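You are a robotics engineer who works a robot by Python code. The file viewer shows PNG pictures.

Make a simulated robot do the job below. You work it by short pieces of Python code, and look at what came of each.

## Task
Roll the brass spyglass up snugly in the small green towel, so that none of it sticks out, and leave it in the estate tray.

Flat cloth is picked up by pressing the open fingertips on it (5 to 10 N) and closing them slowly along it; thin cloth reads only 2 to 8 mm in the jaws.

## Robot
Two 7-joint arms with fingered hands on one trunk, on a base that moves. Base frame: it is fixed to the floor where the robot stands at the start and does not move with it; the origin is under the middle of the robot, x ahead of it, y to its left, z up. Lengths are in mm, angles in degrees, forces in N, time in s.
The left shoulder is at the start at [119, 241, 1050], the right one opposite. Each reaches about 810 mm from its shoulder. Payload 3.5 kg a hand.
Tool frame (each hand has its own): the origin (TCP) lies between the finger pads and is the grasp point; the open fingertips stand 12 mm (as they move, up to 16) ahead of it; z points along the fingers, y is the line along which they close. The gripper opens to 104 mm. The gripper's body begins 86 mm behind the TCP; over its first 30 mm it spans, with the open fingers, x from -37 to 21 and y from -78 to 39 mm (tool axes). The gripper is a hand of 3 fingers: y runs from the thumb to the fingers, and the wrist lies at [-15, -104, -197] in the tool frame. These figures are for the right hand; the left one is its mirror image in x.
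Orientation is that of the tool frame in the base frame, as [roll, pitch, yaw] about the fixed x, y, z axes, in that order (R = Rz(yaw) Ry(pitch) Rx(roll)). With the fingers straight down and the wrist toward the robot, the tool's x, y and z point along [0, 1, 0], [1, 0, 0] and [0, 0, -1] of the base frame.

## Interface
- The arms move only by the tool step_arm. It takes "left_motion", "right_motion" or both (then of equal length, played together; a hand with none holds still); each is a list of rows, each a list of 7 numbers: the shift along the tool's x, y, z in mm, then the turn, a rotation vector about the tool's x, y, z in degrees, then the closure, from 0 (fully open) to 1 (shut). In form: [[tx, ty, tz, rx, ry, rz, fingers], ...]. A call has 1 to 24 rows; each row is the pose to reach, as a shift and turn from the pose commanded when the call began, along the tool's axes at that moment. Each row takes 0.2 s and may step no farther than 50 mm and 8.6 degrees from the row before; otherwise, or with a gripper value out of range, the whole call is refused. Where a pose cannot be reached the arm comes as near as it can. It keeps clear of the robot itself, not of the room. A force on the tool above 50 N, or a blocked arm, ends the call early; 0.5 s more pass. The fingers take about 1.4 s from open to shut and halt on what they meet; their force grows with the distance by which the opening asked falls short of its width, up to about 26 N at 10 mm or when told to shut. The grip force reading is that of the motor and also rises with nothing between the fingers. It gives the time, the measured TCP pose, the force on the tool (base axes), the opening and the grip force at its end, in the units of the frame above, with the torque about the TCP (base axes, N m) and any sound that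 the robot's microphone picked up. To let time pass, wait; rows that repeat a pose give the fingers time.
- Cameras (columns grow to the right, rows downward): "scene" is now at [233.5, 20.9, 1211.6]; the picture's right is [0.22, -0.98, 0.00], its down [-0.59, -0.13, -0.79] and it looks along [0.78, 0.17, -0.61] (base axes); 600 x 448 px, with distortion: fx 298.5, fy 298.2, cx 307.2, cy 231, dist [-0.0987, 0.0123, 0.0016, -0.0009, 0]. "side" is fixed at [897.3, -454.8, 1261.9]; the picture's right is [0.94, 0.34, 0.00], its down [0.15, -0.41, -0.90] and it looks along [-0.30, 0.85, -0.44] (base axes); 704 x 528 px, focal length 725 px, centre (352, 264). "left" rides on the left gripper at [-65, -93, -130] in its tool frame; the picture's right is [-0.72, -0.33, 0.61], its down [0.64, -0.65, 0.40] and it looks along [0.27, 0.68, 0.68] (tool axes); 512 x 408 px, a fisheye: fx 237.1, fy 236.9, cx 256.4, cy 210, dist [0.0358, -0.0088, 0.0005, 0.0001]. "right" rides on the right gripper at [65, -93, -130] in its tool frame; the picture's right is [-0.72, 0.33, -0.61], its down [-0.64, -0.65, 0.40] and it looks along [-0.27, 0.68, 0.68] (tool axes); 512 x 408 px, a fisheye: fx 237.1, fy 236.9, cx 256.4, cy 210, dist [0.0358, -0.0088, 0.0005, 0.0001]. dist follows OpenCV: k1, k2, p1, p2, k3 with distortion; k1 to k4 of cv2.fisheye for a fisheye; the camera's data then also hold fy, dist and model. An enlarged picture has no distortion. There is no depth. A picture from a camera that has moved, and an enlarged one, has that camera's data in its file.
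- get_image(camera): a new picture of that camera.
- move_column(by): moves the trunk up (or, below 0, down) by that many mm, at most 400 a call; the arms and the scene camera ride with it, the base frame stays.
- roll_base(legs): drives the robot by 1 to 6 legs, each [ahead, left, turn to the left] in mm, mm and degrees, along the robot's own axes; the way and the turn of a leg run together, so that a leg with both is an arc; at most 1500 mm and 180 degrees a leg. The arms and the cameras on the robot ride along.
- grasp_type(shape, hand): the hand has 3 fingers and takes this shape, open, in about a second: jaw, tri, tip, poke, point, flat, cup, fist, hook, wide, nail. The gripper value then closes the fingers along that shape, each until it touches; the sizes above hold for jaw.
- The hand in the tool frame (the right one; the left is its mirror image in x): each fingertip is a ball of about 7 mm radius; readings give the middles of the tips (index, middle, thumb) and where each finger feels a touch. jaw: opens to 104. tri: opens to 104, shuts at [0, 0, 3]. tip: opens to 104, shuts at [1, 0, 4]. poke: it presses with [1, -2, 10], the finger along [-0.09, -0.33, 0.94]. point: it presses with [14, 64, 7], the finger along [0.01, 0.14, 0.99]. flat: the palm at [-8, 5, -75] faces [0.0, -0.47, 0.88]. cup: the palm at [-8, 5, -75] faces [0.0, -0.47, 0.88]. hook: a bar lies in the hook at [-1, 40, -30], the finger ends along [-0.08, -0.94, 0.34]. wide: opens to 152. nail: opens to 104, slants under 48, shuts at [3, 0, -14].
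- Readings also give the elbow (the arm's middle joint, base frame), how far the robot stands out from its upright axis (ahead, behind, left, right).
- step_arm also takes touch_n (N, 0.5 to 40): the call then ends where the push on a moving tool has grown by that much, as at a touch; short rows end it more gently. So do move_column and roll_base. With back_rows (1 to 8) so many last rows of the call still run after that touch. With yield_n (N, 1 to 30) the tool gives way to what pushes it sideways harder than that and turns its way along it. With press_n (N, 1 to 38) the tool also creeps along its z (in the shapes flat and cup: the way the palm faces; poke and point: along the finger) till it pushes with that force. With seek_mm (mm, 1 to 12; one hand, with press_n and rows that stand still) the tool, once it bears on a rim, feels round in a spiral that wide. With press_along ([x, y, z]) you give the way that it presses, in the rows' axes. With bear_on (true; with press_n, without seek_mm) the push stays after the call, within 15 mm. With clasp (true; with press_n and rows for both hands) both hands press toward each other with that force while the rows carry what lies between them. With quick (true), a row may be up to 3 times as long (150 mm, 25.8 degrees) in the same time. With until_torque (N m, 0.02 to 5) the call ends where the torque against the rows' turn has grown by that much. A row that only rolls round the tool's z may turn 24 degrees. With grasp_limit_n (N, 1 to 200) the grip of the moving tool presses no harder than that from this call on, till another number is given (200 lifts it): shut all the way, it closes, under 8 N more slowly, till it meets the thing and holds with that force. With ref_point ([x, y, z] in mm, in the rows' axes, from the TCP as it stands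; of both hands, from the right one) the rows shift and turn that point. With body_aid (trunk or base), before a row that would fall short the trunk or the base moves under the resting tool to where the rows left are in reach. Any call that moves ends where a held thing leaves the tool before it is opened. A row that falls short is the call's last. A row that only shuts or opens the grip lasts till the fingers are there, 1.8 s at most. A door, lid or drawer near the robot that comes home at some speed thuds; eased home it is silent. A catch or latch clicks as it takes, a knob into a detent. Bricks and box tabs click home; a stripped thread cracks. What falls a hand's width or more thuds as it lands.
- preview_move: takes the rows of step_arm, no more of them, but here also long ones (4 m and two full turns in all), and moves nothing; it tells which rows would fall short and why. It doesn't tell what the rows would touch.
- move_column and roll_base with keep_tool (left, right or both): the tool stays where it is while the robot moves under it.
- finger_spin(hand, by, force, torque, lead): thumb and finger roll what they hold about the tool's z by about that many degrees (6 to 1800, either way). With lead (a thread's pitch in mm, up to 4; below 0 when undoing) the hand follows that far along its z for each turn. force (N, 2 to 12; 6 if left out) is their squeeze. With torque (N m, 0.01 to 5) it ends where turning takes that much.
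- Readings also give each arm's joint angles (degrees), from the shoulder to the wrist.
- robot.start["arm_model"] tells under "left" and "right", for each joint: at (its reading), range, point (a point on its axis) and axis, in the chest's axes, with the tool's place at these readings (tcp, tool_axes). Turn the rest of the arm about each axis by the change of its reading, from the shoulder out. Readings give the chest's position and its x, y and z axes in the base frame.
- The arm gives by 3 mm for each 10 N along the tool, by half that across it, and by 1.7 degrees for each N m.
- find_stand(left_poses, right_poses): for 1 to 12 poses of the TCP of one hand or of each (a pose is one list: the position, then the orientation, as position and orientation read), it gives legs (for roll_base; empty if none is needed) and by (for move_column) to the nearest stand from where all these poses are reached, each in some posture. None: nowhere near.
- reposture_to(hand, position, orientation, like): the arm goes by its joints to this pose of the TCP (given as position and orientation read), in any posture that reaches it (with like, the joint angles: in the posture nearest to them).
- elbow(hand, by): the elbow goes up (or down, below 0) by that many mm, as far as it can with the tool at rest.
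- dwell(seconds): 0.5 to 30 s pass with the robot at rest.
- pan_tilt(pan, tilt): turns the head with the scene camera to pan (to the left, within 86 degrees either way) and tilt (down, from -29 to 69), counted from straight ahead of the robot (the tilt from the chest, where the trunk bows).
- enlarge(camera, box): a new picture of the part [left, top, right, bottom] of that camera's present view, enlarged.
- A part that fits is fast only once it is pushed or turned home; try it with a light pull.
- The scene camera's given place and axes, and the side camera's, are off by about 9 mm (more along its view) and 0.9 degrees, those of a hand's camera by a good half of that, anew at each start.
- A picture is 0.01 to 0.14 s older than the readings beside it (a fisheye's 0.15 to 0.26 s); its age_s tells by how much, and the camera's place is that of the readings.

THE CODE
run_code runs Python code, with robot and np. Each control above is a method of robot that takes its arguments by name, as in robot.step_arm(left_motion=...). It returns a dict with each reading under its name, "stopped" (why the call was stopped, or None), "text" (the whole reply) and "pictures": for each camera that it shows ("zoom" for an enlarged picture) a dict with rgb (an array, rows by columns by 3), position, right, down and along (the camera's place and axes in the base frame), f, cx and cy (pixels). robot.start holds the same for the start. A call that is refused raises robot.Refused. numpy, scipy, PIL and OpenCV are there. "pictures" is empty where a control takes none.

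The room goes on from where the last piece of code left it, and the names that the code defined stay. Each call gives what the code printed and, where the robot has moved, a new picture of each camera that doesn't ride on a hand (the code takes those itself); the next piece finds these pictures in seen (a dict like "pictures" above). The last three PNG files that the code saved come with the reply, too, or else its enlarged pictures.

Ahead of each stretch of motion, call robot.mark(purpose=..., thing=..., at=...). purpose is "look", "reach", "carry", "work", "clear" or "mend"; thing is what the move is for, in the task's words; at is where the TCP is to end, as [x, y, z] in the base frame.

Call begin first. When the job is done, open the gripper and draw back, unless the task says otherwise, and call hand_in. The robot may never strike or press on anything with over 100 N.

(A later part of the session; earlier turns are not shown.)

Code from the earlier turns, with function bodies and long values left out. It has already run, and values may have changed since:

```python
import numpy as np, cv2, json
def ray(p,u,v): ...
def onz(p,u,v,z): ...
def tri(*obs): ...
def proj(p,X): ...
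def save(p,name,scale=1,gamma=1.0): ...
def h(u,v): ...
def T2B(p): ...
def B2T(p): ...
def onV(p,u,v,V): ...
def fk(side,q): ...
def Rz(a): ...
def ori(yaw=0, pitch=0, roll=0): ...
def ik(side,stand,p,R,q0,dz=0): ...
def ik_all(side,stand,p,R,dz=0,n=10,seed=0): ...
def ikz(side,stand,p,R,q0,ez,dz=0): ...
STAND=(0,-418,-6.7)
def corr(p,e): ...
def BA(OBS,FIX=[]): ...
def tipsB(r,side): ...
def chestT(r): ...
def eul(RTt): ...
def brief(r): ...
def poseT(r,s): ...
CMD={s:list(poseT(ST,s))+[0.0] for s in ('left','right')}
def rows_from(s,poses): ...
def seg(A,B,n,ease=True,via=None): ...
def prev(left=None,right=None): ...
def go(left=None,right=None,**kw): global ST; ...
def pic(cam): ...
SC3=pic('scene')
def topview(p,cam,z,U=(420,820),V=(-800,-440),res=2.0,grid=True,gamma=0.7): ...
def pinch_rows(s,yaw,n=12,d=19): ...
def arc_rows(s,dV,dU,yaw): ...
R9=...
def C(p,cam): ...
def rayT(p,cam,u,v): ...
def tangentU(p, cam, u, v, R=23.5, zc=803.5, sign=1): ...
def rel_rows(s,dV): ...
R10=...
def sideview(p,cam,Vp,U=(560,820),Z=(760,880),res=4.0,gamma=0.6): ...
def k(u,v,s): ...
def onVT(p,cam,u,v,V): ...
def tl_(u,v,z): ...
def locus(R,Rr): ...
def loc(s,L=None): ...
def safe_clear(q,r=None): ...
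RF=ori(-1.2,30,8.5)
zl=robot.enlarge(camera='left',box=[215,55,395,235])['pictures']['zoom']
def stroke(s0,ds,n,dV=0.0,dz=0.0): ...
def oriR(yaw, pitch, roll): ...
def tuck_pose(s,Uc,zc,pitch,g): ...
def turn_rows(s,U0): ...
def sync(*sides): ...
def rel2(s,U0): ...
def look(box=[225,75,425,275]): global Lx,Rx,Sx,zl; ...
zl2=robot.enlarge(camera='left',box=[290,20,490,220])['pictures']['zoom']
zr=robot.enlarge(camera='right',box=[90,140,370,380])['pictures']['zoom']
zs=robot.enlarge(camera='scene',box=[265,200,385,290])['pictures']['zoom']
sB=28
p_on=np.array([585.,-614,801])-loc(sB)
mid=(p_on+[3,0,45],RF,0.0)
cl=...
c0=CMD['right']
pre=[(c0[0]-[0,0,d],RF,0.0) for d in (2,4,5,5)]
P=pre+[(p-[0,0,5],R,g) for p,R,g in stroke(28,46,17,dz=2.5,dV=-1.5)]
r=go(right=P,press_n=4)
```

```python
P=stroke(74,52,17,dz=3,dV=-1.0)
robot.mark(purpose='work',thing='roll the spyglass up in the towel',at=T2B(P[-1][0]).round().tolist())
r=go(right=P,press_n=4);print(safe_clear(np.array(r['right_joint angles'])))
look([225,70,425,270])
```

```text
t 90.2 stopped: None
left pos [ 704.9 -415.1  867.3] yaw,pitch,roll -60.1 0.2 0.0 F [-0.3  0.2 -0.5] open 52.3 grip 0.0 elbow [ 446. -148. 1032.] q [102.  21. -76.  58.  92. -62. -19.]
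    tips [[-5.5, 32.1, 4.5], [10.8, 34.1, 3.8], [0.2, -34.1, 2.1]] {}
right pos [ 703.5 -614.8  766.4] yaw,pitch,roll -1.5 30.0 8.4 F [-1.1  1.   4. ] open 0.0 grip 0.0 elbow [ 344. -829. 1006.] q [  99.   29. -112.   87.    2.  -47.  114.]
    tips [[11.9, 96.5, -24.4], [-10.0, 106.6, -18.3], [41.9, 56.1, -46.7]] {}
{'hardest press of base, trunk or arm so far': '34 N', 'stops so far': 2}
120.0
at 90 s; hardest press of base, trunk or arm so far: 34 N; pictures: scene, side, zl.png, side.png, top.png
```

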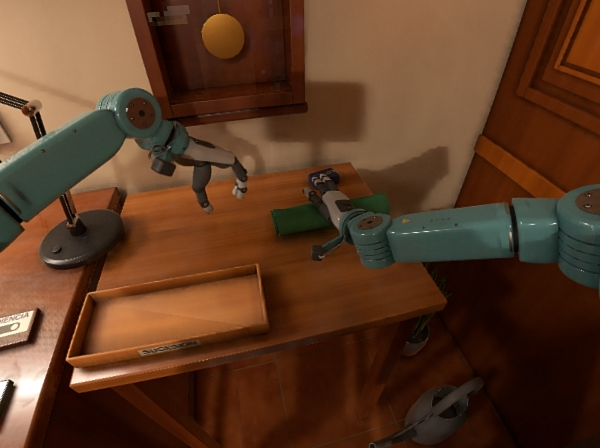

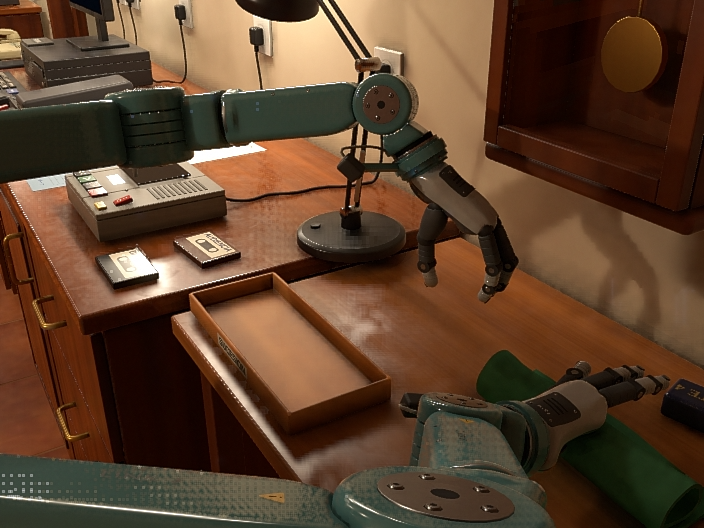

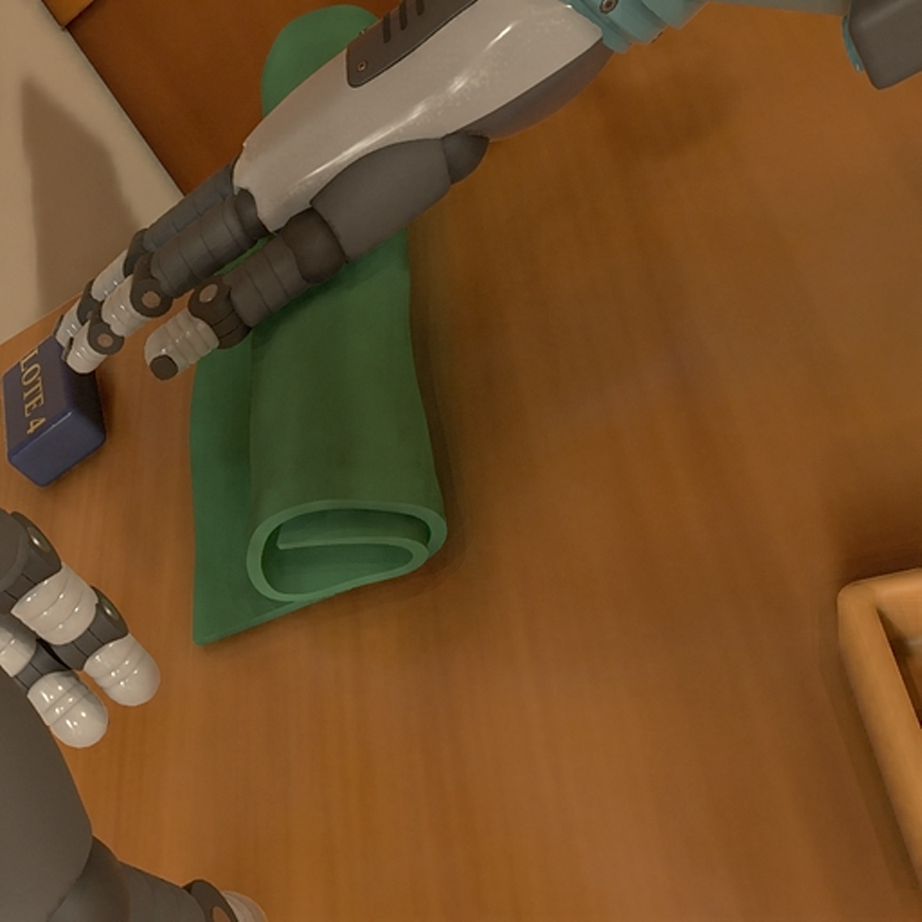

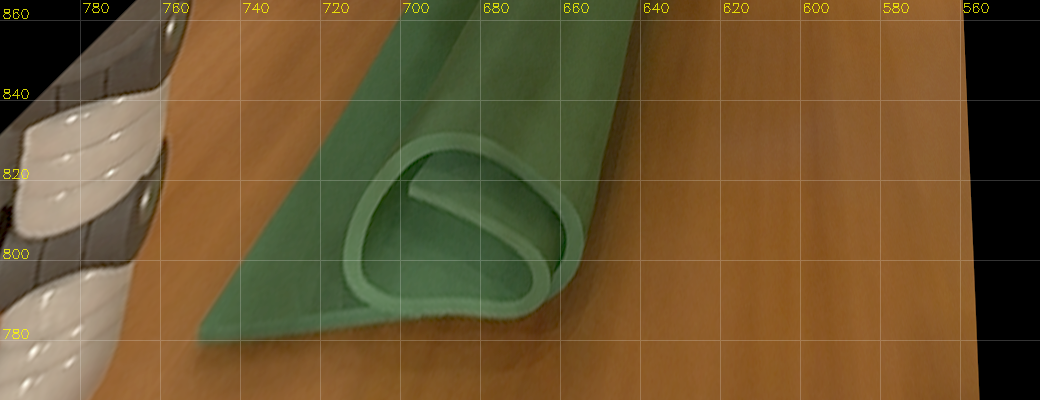

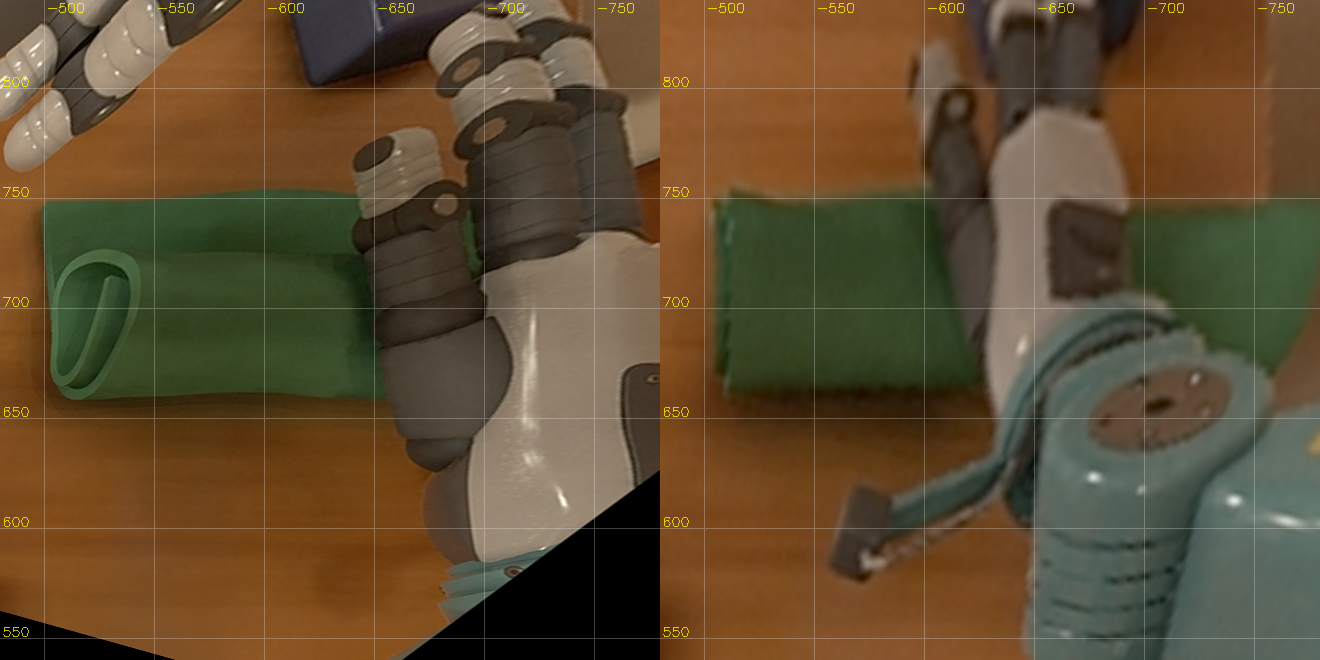

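```python
sync('right')
c0=CMD['right']
LOC=locus(RF,27.0)
print('  '.join(f'[s{LOC[0][i]:.0f} u{LOC[1][i]:.0f} z{LOC[2][i]:.0f} a{LOC[3][i]:.0f} w{LOC[4][i]}]' for i in range(0,len(LOC[1]),14)))
sC=32
p_on=np.array([684.,-615,804])-loc(sC);print(p_on)
P=seg(c0,(p_on+[0,0,4],RF,0.0),9,via=[c0[0]+[0,0,28],p_on+[0,0,26]])
robot.mark(purpose='reach',thing='towel roll',at=T2B(p_on).round().tolist())
r=go(right=P);print(safe_clear(np.array(r['right_joint angles'])))
look([225,70,425,270])
```

```text
[s0 u100 z39 a-33 w0]  [s8 u93 z36 a-20 w0]  [s15 u86 z34 a-8 w0]  [s22 u79 z34 a4 w0]  [s29 u72 z35 a14 w0]  [s36 u65 z36 a11 w1]  [s43 u58 z38 a12 w1]  [s51 u51 z39 a11 w1]  [s58 u44 z40 a8 w1]  [s65 u37 z41 a9 w1]  [s72 u30 z41 a-6 w2]  [s79 u23 z40 a-7 w2]  [s86 u16 z39 a-7 w2]  [s93 u9 z38 a-6 w2]  [s100 u2 z37 a-7 w2]  [s107 u-5 z36 a-7 w2]  [s114 u-12 z35 a-6 w2]  [s121 u-19 z35 a-6 w2]  [s128 u-26 z34 a-11 w2]  [s135 u-33 z32 a-11 w2]  [s143 u-40 z31 a-10 w2]
[ 614.71454317 -615.          768.29922712]
t 92.4 stopped: None
left pos [ 705.2 -415.3  866.9] yaw,pitch,roll -60.1 0.1 0.0 F [0.1 0.8 0.4] open 52.3 grip 0.1 elbow [ 446. -148. 1032.] q [101.  21. -76.  58.  92. -62. -20.]
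    tips [[-5.5, 32.1, 4.5], [10.8, 34.1, 3.8], [0.2, -34.1, 2.1]] {}
right pos [ 618.  -615.2  770.6] yaw,pitch,roll -1.6 30.1 8.4 F [ 0.4 -0.5  0.2] open 0.0 grip 0.0 elbow [ 314. -871. 1004.] q [  99.   39. -114.  111.   -3.  -62.  116.]
    tips [[11.9, 96.5, -24.4], [-10.0, 106.6, -18.3], [40.4, 57.6, -47.2]] {}
{'hardest press of base, trunk or arm so far': '34 N', 'stops so far': 2}
119.0
at 92 s; hardest press of base, trunk or arm so far: 34 N; pictures: scene, side, zl.png, side.png, top.png
```

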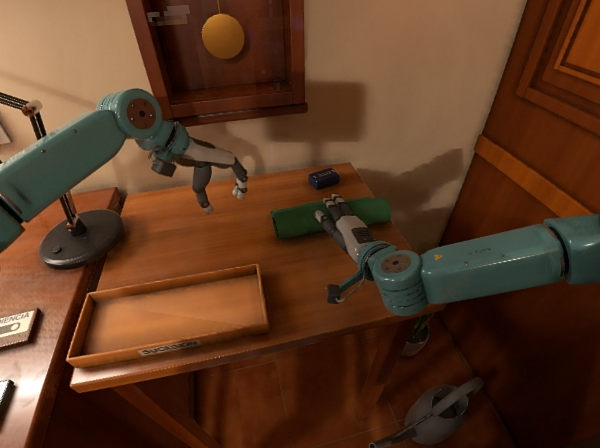

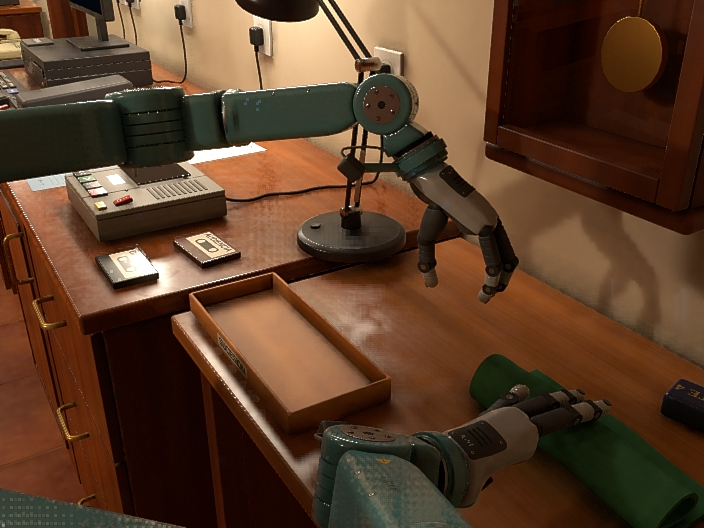

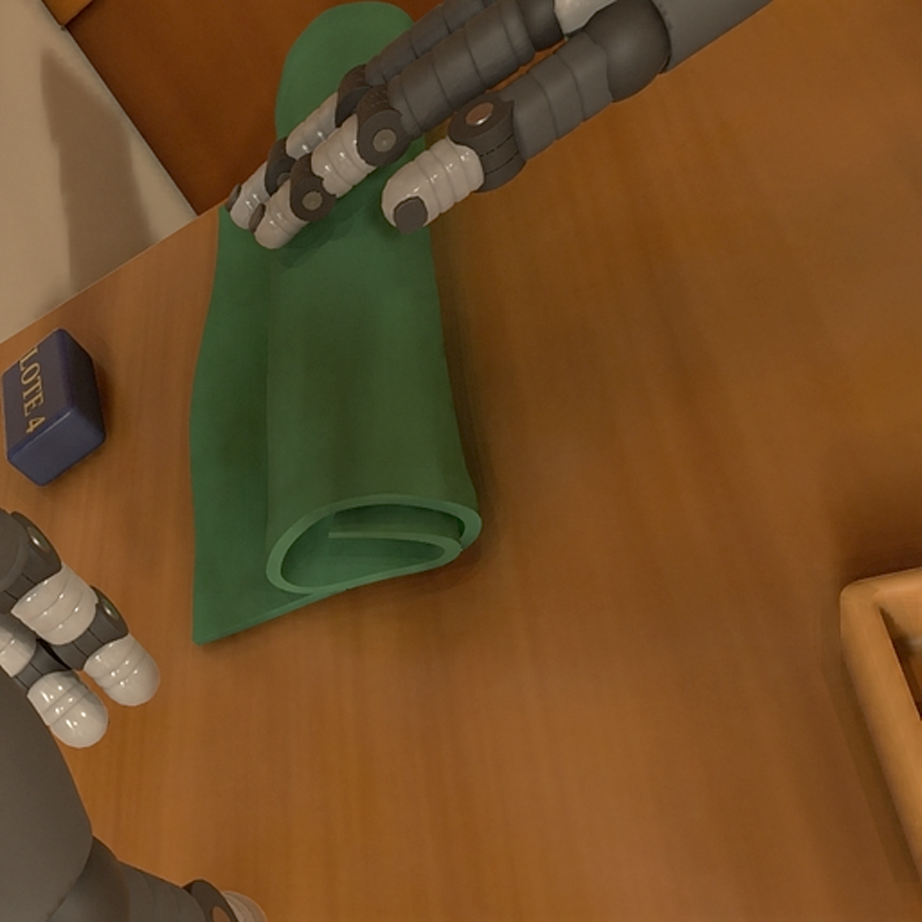

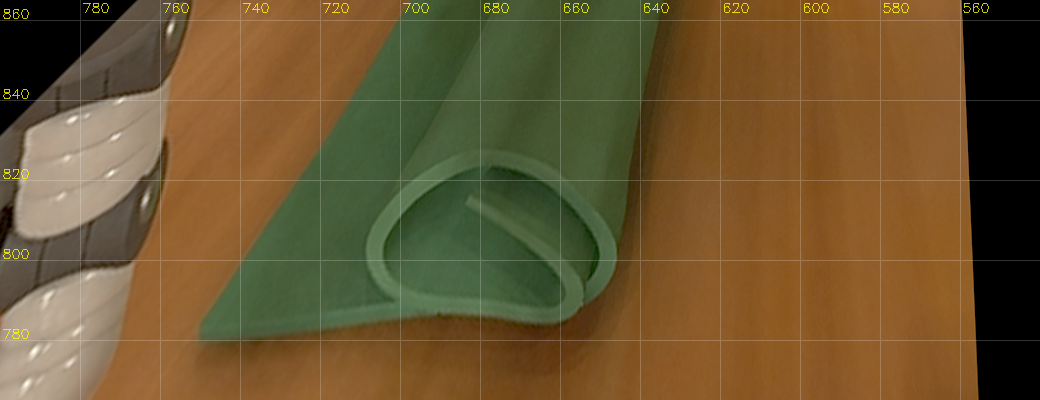

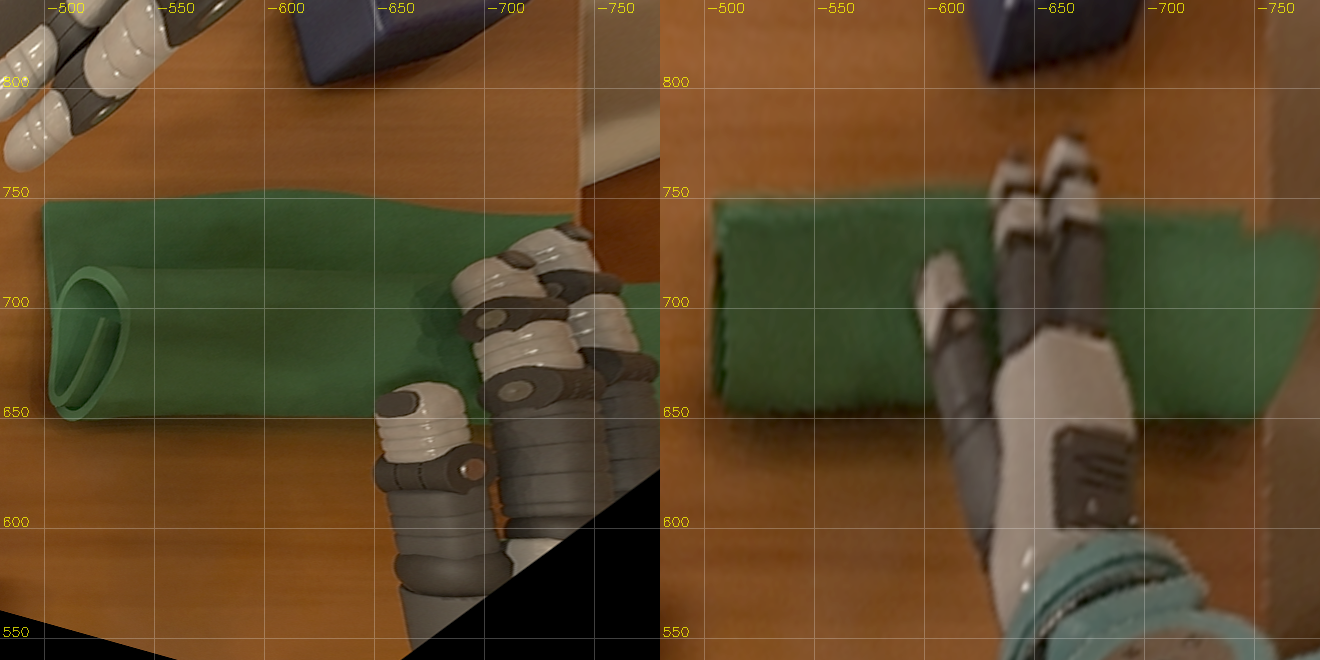

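```python
sync('right');c0=CMD['right']
pre=[(c0[0]-[0,0,d],RF,0.0) for d in (2,4,5)]
P=pre+[(p-[0,0,5],RF,g) for p,R,g in stroke(42,79,21,dz=1.0,dV=-2)]
robot.mark(purpose='work',thing='roll the spyglass up in the towel',at=T2B(P[-1][0]).round().tolist())
if prev(right=P):
    r=go(right=P,press_n=4);print(safe_clear(np.array(r['right_joint angles'])))
    look([205,70,405,270])
    save(sideview(zl,'left',-505,U=(620,880),Z=(765,865)),'side.png')
```

```text
every row is in reach
right fingertips at the last pose, as now bent (base frame): [[1011.0, 269.0, 838.0], [1035.0, 263.0, 836.0], [961.0, 251.0, 843.0]]
t 97.6 stopped: None
left pos [ 705.  -415.   867.3] yaw,pitch,roll -60.1 0.2 0.0 F [-0.8  0.2 -0.4] open 52.3 grip 0.2 elbow [ 446. -148. 1032.] q [101.  21. -76.  58.  92. -62. -20.]
    tips [[-5.5, 32.1, 4.5], [10.8, 34.1, 3.8], [0.2, -34.1, 2.1]] {}
right pos [ 772.4 -616.6  765.8] yaw,pitch,roll -0.8 29.7 8.8 F [ 0.1 -1.1  4.1] open 0.0 grip 0.1 elbow [ 364. -782.  991.] q [  96.   19. -108.   63.    8.  -32.  107.]
    tips [[11.9, 96.5, -24.4], [-10.9, 106.3, -19.3], [40.2, 56.4, -44.9]] {}
{'hardest press of base, trunk or arm so far': '34 N', 'stops so far': 2}
119.0
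at 98 s; hardest press of base, trunk or arm so far: 34 N; pictures: scene, side, zl.png, top.png, side.png
```

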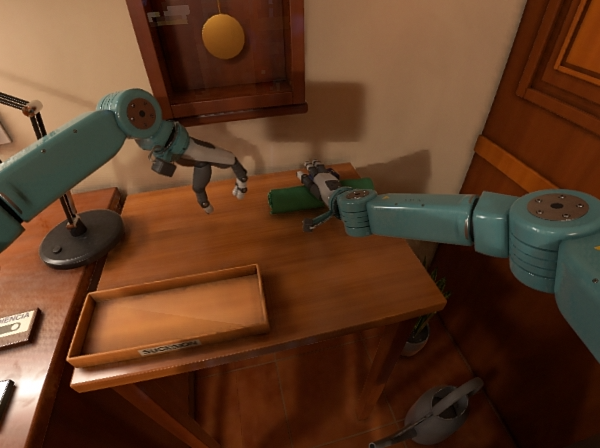

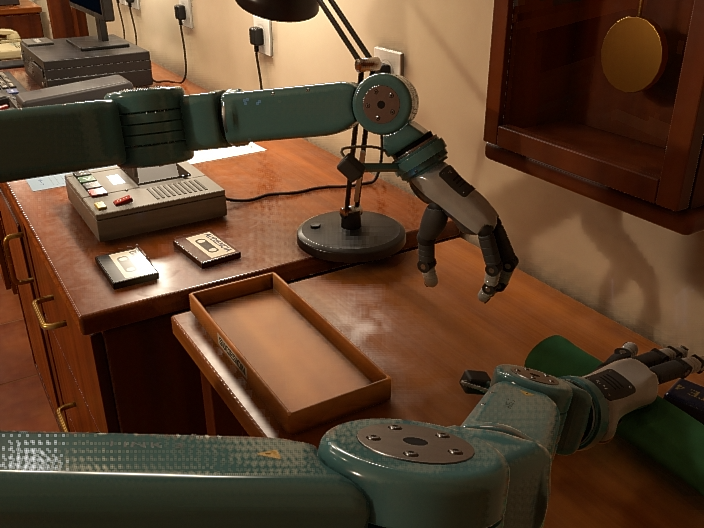

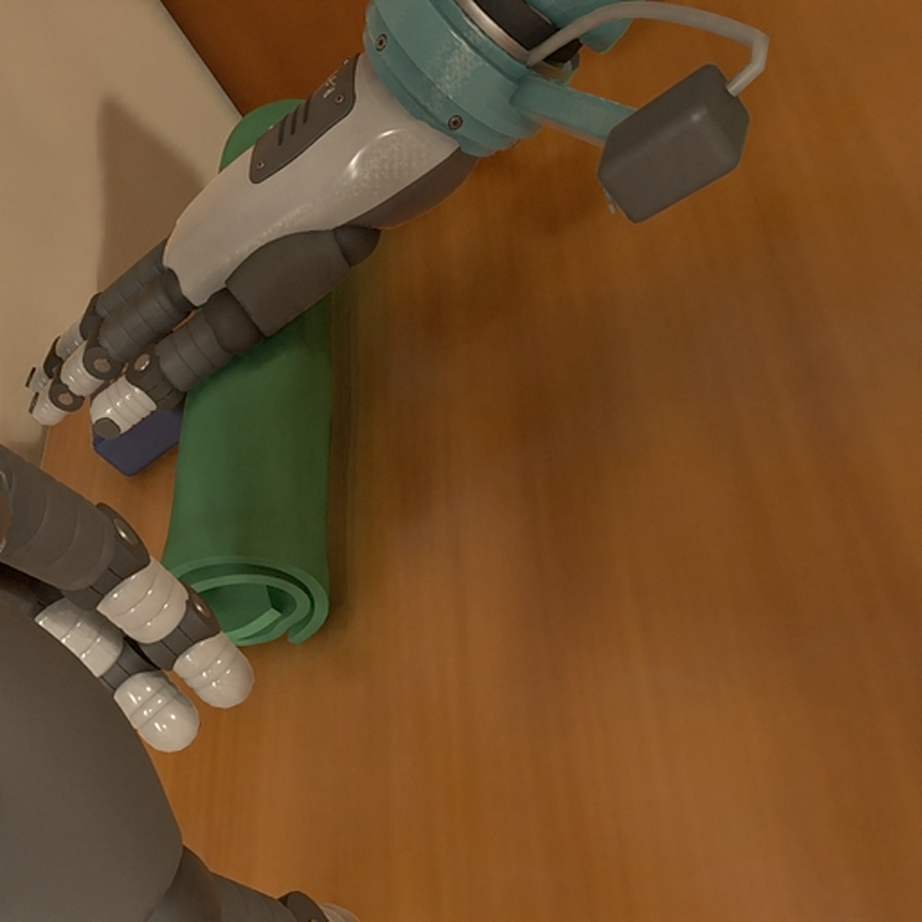

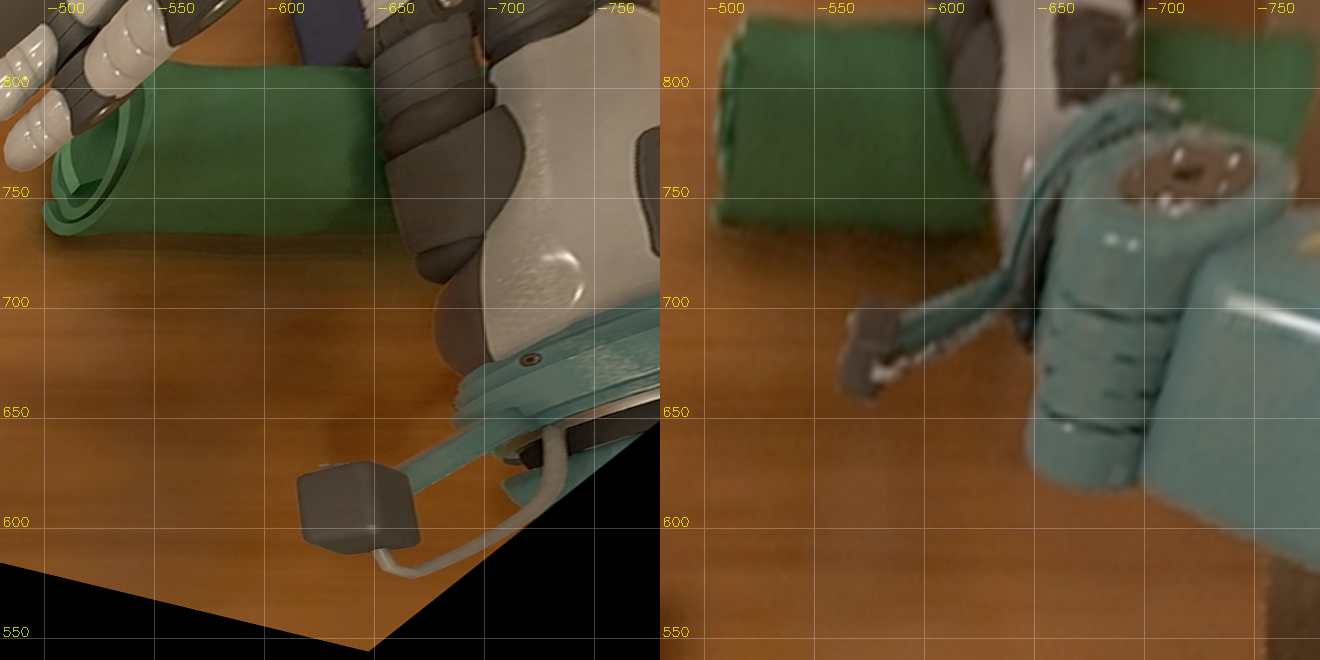

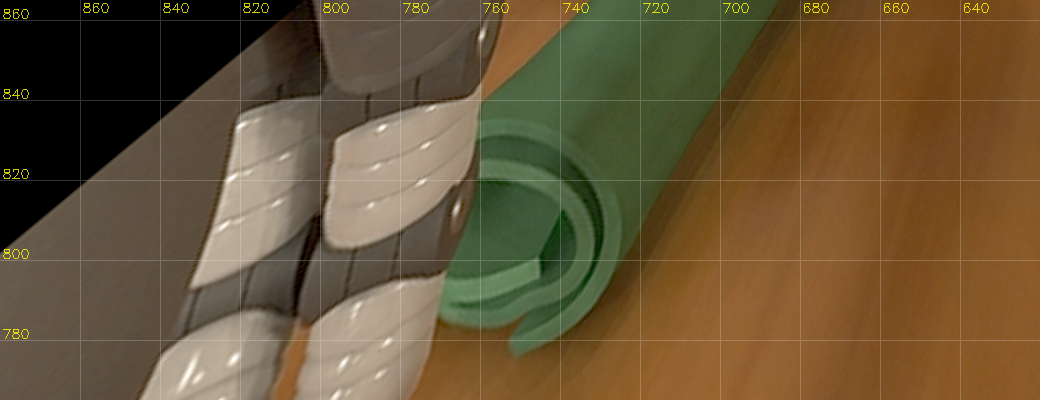

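```python
q=np.array([100,20,-95,55,55,-50,55.])
for n,p,R in [('pick',(753,-617,809),ori(-1,-5)),('pick0',(753,-617,809),ori(-1,0)),('mid',(640,-500,880),ori(0,12)),('tray20',(526,-306,814),ori(0,20)),('tray25',(526,-306,814),ori(0,25))]:
    for ez in (980,1030,1070):
        qq,e,el=ikz('right',STAND,p,R,q,ez);print(n,ez,qq.round(),round(e,1),el.round(),safe_clear(qq))
print('clock',B2T(tri((C(SC3,'scene'),*h(614,222)),(C(R10,'right'),*h(592,238)),(C(R9,'right'),*h(772,133)))[0]))
sync('right');c0=CMD['right']
up=(np.array([735.,-617,864]),ori(-1,5),0.0)
P=seg(c0,up,9,via=c0[0]+[0,0,62])
if prev(right=P):
    robot.mark(purpose='reach',thing='towel roll',at=T2B((753,-617,809)).round().tolist())
    r=go(right=P);print(safe_clear(np.array(r['right_joint angles'])))
    r=robot.grasp_type(shape='jaw',hand='right');ST=r
    look([205,70,405,270])
    save(sideview(zl,'left',-505,U=(620,880),Z=(765,865)),'side.png')
```

```text
pick 980 [ 92.  -4. -31.  25.  22. -67.  12.] 0.1 [ 389. -666. 1001.] 141.0
pick 1030 [102.   2. -87.  25.  75. -57.  21.] 0.0 [ 392. -684. 1030.] 147.0
pick 1070 [ 113.   -4. -147.   25.  137.  -44.   17.] 0.0 [ 392. -668. 1061.] 155.0
pick0 980 [ 89.   6. -53.  42.  38. -65.  25.] 0.0 [ 381. -710.  980.] 125.0
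pick0 1030 [102.  10. -93.  42.  70. -53.  35.] 0.0 [ 386. -726. 1030.] 141.0
pick0 1070 [ 113.    6. -124.   42.   98.  -41.   36.] 0.0 [ 389. -713. 1070.] 154.0
mid 980 [ 91.  15. -70.  95.  31. -85.  63.] 0.0 [ 371. -755.  980.] 117.0
mid 1030 [102.  18. -84.  95.  40. -78.  73.] 0.0 [ 376. -767. 1030.] 136.0
mid 1070 [110.  18. -95.  95.  46. -72.  80.] 0.0 [ 376. -767. 1070.] 149.0
tray20 980 [ 92. -14. -96.  91.  20. -96.  97.] 0.0 [ 376. -600.  980.] 147.0
tray20 1030 [ 103.  -16. -104.   91.   32.  -91.  107.] 0.0 [ 382. -592. 1030.] 155.0
tray20 1070 [ 112.  -19. -111.   91.   40.  -86.  115.] 0.0 [ 378. -579. 1070.] 155.0
tray25 980 [ 93. -15. -99.  92.  16. -98. 100.] 0.0 [ 376. -598.  980.] 148.0
tray25 1030 [ 104.  -17. -107.   92.   28.  -93.  111.] 0.0 [ 381. -587. 1030.] 155.0
tray25 1070 [ 113.  -20. -114.   92.   36.  -88.  119.] 0.0 [ 376. -572. 1070.] 155.0
clock [ 846.37262727 -619.00913225  973.7       ]
every row is in reach
right fingertips at the last pose, as now bent (base frame): [[993.0, 263.0, 896.0], [1017.0, 257.0, 892.0], [945.0, 250.0, 915.0]]
t 99.8 stopped: None
left pos [ 705.3 -415.2  867. ] yaw,pitch,roll -60.1 0.1 0.0 F [ 0.2 -0.7  0.6] open 52.3 grip 0.0 elbow [ 443. -150. 1032.] q [102.  21. -76.  58.  92. -63. -19.]
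    tips [[-5.5, 32.1, 4.5], [10.8, 34.1, 3.8], [0.2, -34.1, 2.1]] {}
right pos [ 735.9 -615.   865.6] yaw,pitch,roll -1.3 5.3 -0.3 F [-0.9 -0.1 -0.2] open 0.0 grip 0.0 elbow [ 374. -760. 1107.] q [ 120.   15. -118.   62.   80.  -45.   53.]
    tips [[11.9, 96.5, -24.4], [-10.9, 106.3, -19.3], [39.5, 56.0, -47.5]] {}
{'hardest press of base, trunk or arm so far': '34 N', 'stops so far': 2}
154.0
at 101 s; hardest press of base, trunk or arm so far: 34 N; pictures: scene, side, zl.png, top.png, side.png
```

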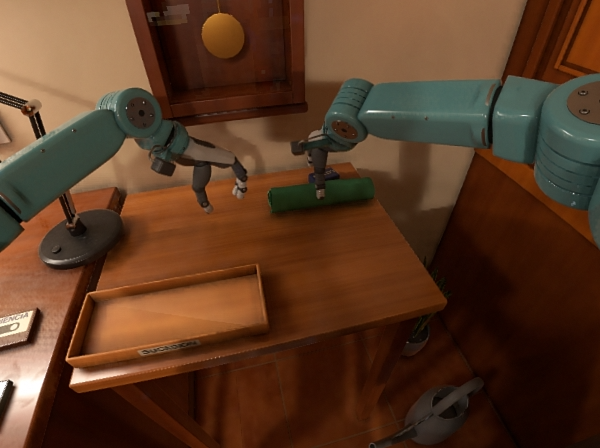

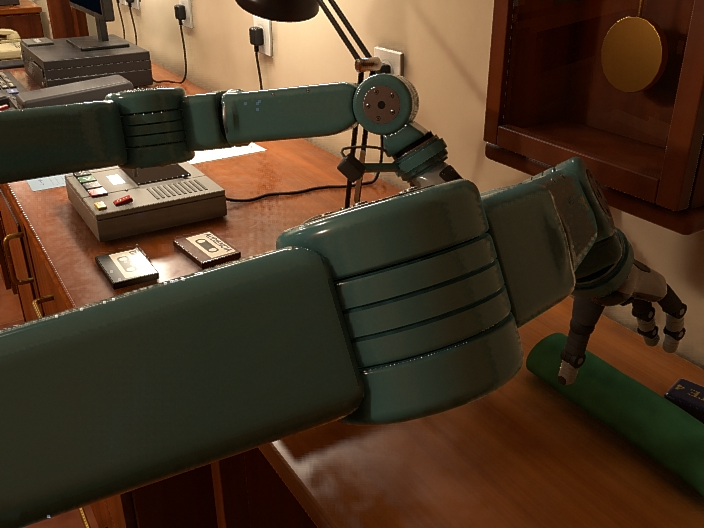

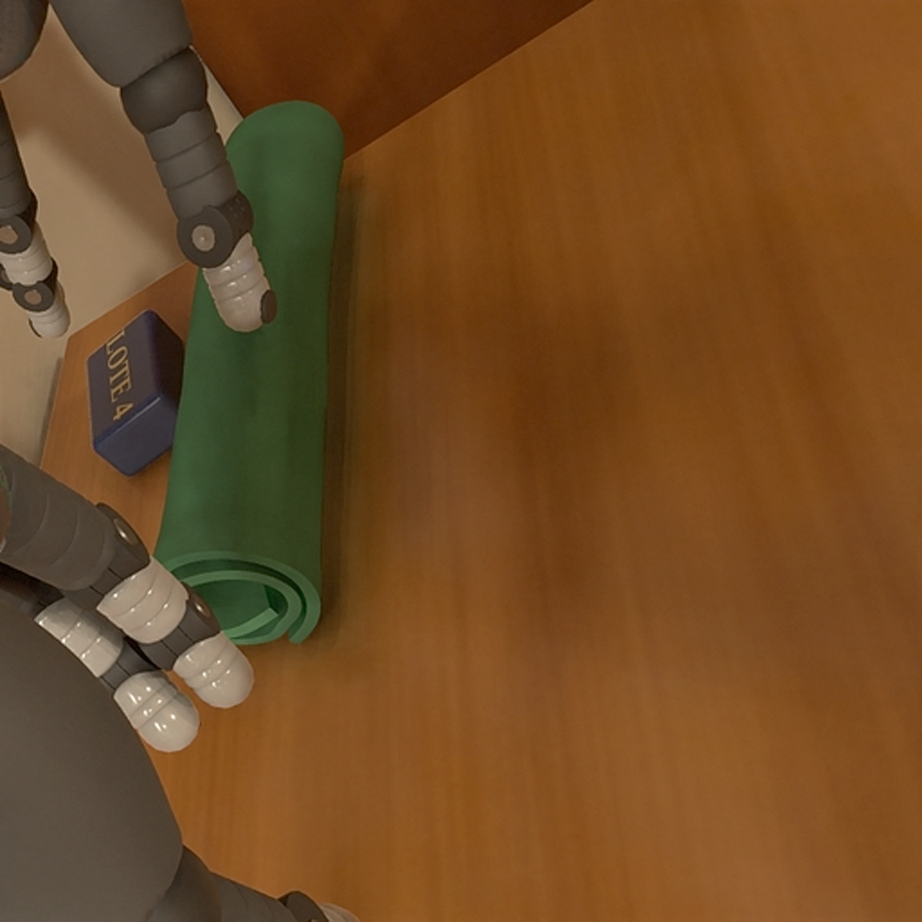

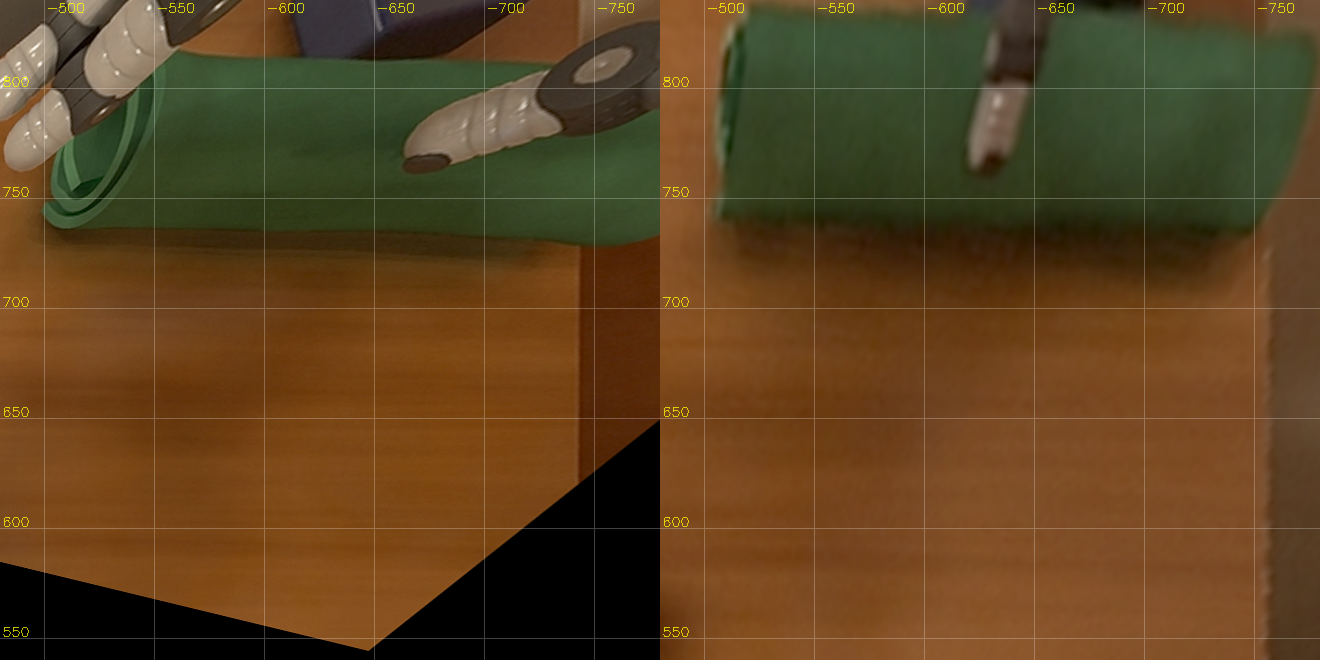

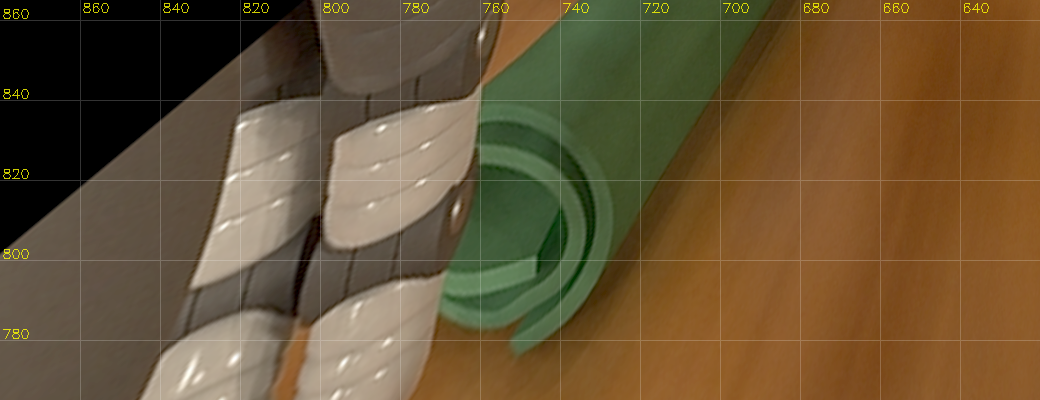

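```python
Rx=pic('right')
zr=robot.enlarge(camera='right',box=[110,130,350,370])['pictures']['zoom']
zd=robot.enlarge(camera='side',box=[500,310,704,510])['pictures']['zoom']
save(zr,'zr.png',1.8,0.6)
for q in [(321,620),(324,480),(328,340),(336,220)]: print('L rear',tangentU(zl,'left',*k(*q,1.8),R=28,zc=808))
for q in [(160,545),(176,430),(190,320)]: print('L front',tangentU(zl,'left',*k(*q,1.8),R=28,zc=808,sign=-1))
save(np.hstack([topview(Rx,'right',808,U=(680,880),V=(-780,-480),res=2.2),topview(zl,'left',800,U=(680,880),V=(-780,-480),res=2.2)]),'top.png')
print('box near corner bottom',B2T(onz(C(zl,'left'),*k(130,476,1.8),780)).round(), 'top', B2T(onz(C(zl,'left'),*k(97,437,1.8),802)).round(),B2T(onz(C(zl,'left'),*k(160,395,1.8),802)).round())
```

```text
L rear (np.float64(755.3), np.float64(-499.8))
L rear (np.float64(755.0), np.float64(-556.2))
L rear (np.float64(754.3), np.float64(-623.9))
L rear (np.float64(751.4), np.float64(-691.9))
L front (np.float64(752.6), np.float64(-523.3))
L front (np.float64(751.7), np.float64(-572.7))
L front (np.float64(751.3), np.float64(-628.2))
box near corner bottom [ 845. -619.  780.] top [ 846. -627.  802.] [ 809. -632.  802.]
at 101 s; hardest press of base, trunk or arm so far: 34 N; pictures: zr.png, top.png
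```

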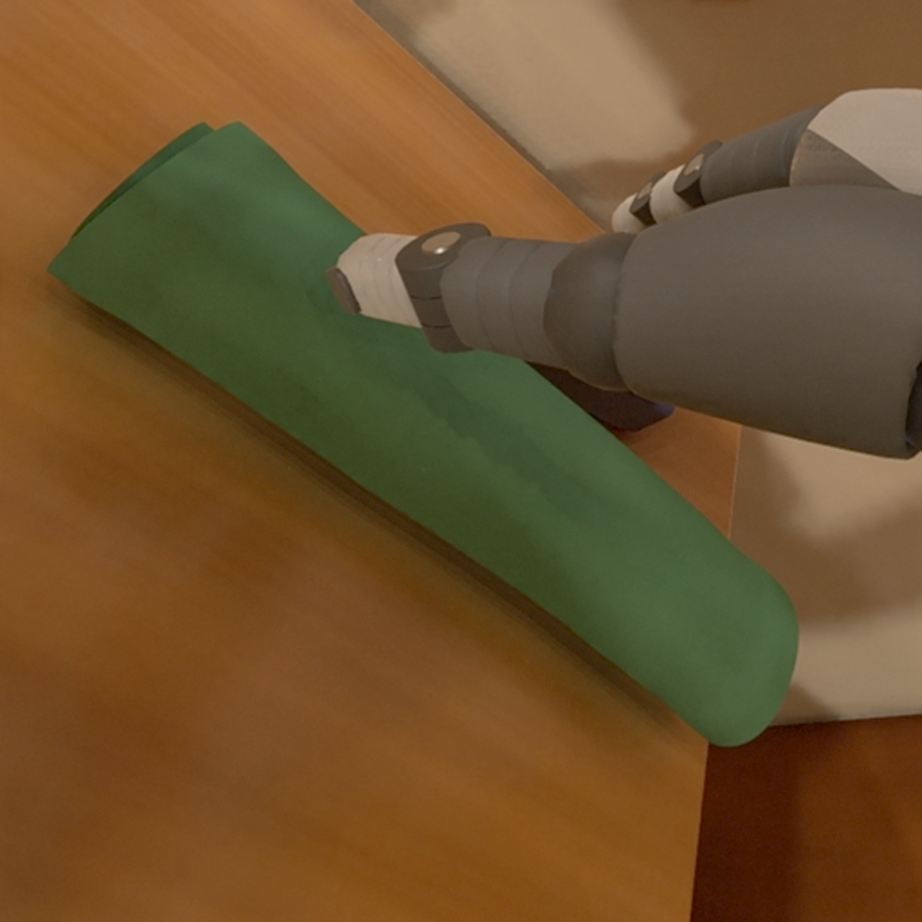

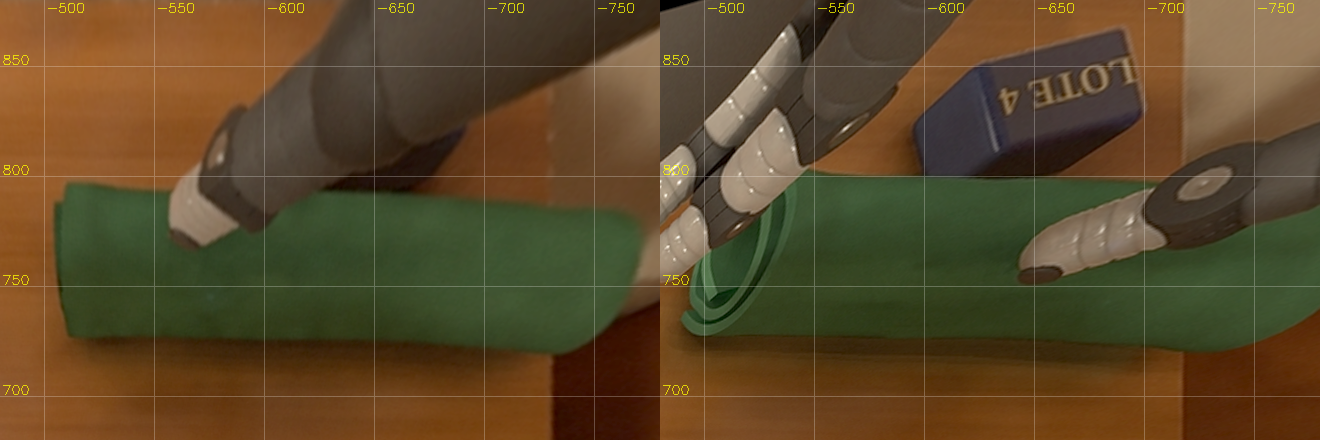

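```python
sync();CMD['right'][2]=0.0
GRP=(np.array([752.5,-619,810]),ori(-1.5,0),0.29)
LW=(np.array([565.,-85,905]),ori(-60,0),0.0)
PR=seg(CMD['right'],(np.array([752.5,-619,852]),GRP[1],0.29),6)+seg((np.array([752.5,-619,852]),GRP[1],0.29),GRP,6)
PL=seg(CMD['left'],LW,12,via=(610,-270,925))
qq,e,el=ikz('left',STAND,LW[0],LW[1],np.array([98,60,-73,110,90,-66,-20.]),1040);print(qq.round(),e,el.round())
prev(left=PL,right=PR)
```

```text
[ 89.  79. -61.  95. 111. -74. -39.] 3.477668236049125e-13 [ 263.   88. 1040.]
every row is in reach
left fingertips at the last pose, as now bent (base frame): [[453.0, 375.0, 903.0], [456.0, 392.0, 903.0], [387.0, 392.0, 904.0]]
right fingertips at the last pose, as now bent (base frame): [[988.0, 242.0, 805.0], [1005.0, 235.0, 804.0], [913.0, 162.0, 804.0]]
at 101 s; hardest press of base, trunk or arm so far: 34 N; pictures: scene, side
```

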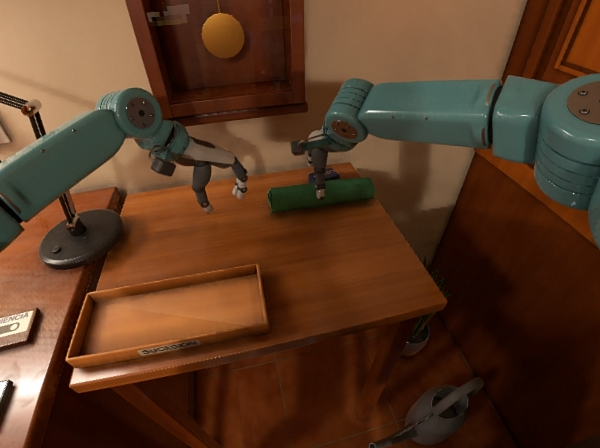

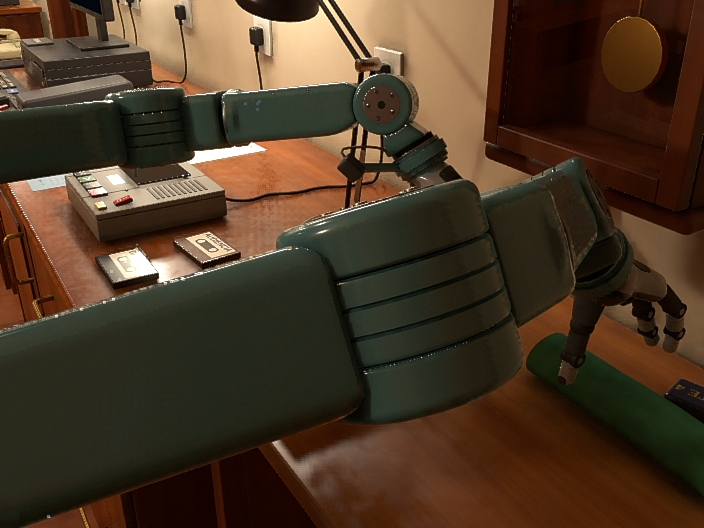

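```python
robot.mark(purpose='reach',thing='towel roll with the spyglass',at=T2B(GRP[0]).round().tolist())
r=go(left=PL,right=PR);print(safe_clear(np.array(r['right_joint angles'])))
if not r['stopped'] and abs(r['right_force'][2])<2.5:
    r=go(right=[(GRP[0],GRP[1],g) for g in (0.38,0.48,0.6,1.0)],grasp_limit_n=14)
Rx=pic('right');Lx=pic('left')
zs=robot.enlarge(camera='scene',box=[255,150,395,255])['pictures']['zoom']
save(Rx,'r.png',2,0.7);save(Lx,'l.png',2,0.7);save(zs,'zs.png',1.5,0.7)
```

```text
t 103.6 stopped: None
left pos [565.2 -82.7 907.6] yaw,pitch,roll -60.1 0.2 0.0 F [0.2 0.  0.5] open 95.8 grip 0.1 elbow [ 261.   86. 1044.] q [ 95.  79. -67.  94. 112. -74. -40.]
    tips [[-5.6, 59.5, 2.7], [10.6, 59.3, 3.9], [0.4, -60.1, 1.3]] {}
right pos [ 751.9 -620.4  807.4] yaw,pitch,roll -1.6 -0.0 0.3 F [-0.3  0.1 -0.1] open 74.6 grip 0.0 elbow [ 387. -718. 1059.] q [ 110.    7. -116.   41.   90.  -45.   37.]
    tips [[6.0, 44.7, 3.8], [-11.7, 43.8, 3.7], [-0.5, -45.0, 3.1]] {'right_touch': [None, [-10.5, 55.3, -0.1], None]}
{'hardest press of base, trunk or arm so far': '34 N', 'stops so far': 2}
150.0
t 105.8 stopped: None
left pos [565.5 -83.1 907.6] yaw,pitch,roll -60.1 0.1 0.0 F [-0.  -0.1 -0.1] open 95.8 grip 0.1 elbow [ 261.   86. 1044.] q [ 95.  79. -67.  94. 112. -74. -40.]
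    tips [[-5.6, 59.5, 2.7], [10.6, 59.3, 3.9], [0.4, -60.1, 1.3]] {'left_mean force': [-0.05, -0.01, -0.01]}
right pos [ 751.9 -620.4  807.1] yaw,pitch,roll -1.6 -0.0 0.3 F [ 0.2 -0.4  0.7] open 45.2 grip 14.1 elbow [ 387. -718. 1059.] q [ 110.    7. -116.   41.   90.  -45.   37.]
    tips [[5.8, 29.3, 4.1], [-11.4, 30.4, 3.8], [0.3, -30.4, 3.0]] {'right_mean force': [0.42, 0.62, 0.34]}
{'hardest press of base, trunk or arm so far': '34 N', 'stops so far': 2}
at 106 s; hardest press of base, trunk or arm so far: 34 N; pictures: scene, side, r.png, l.png, zs.png
```

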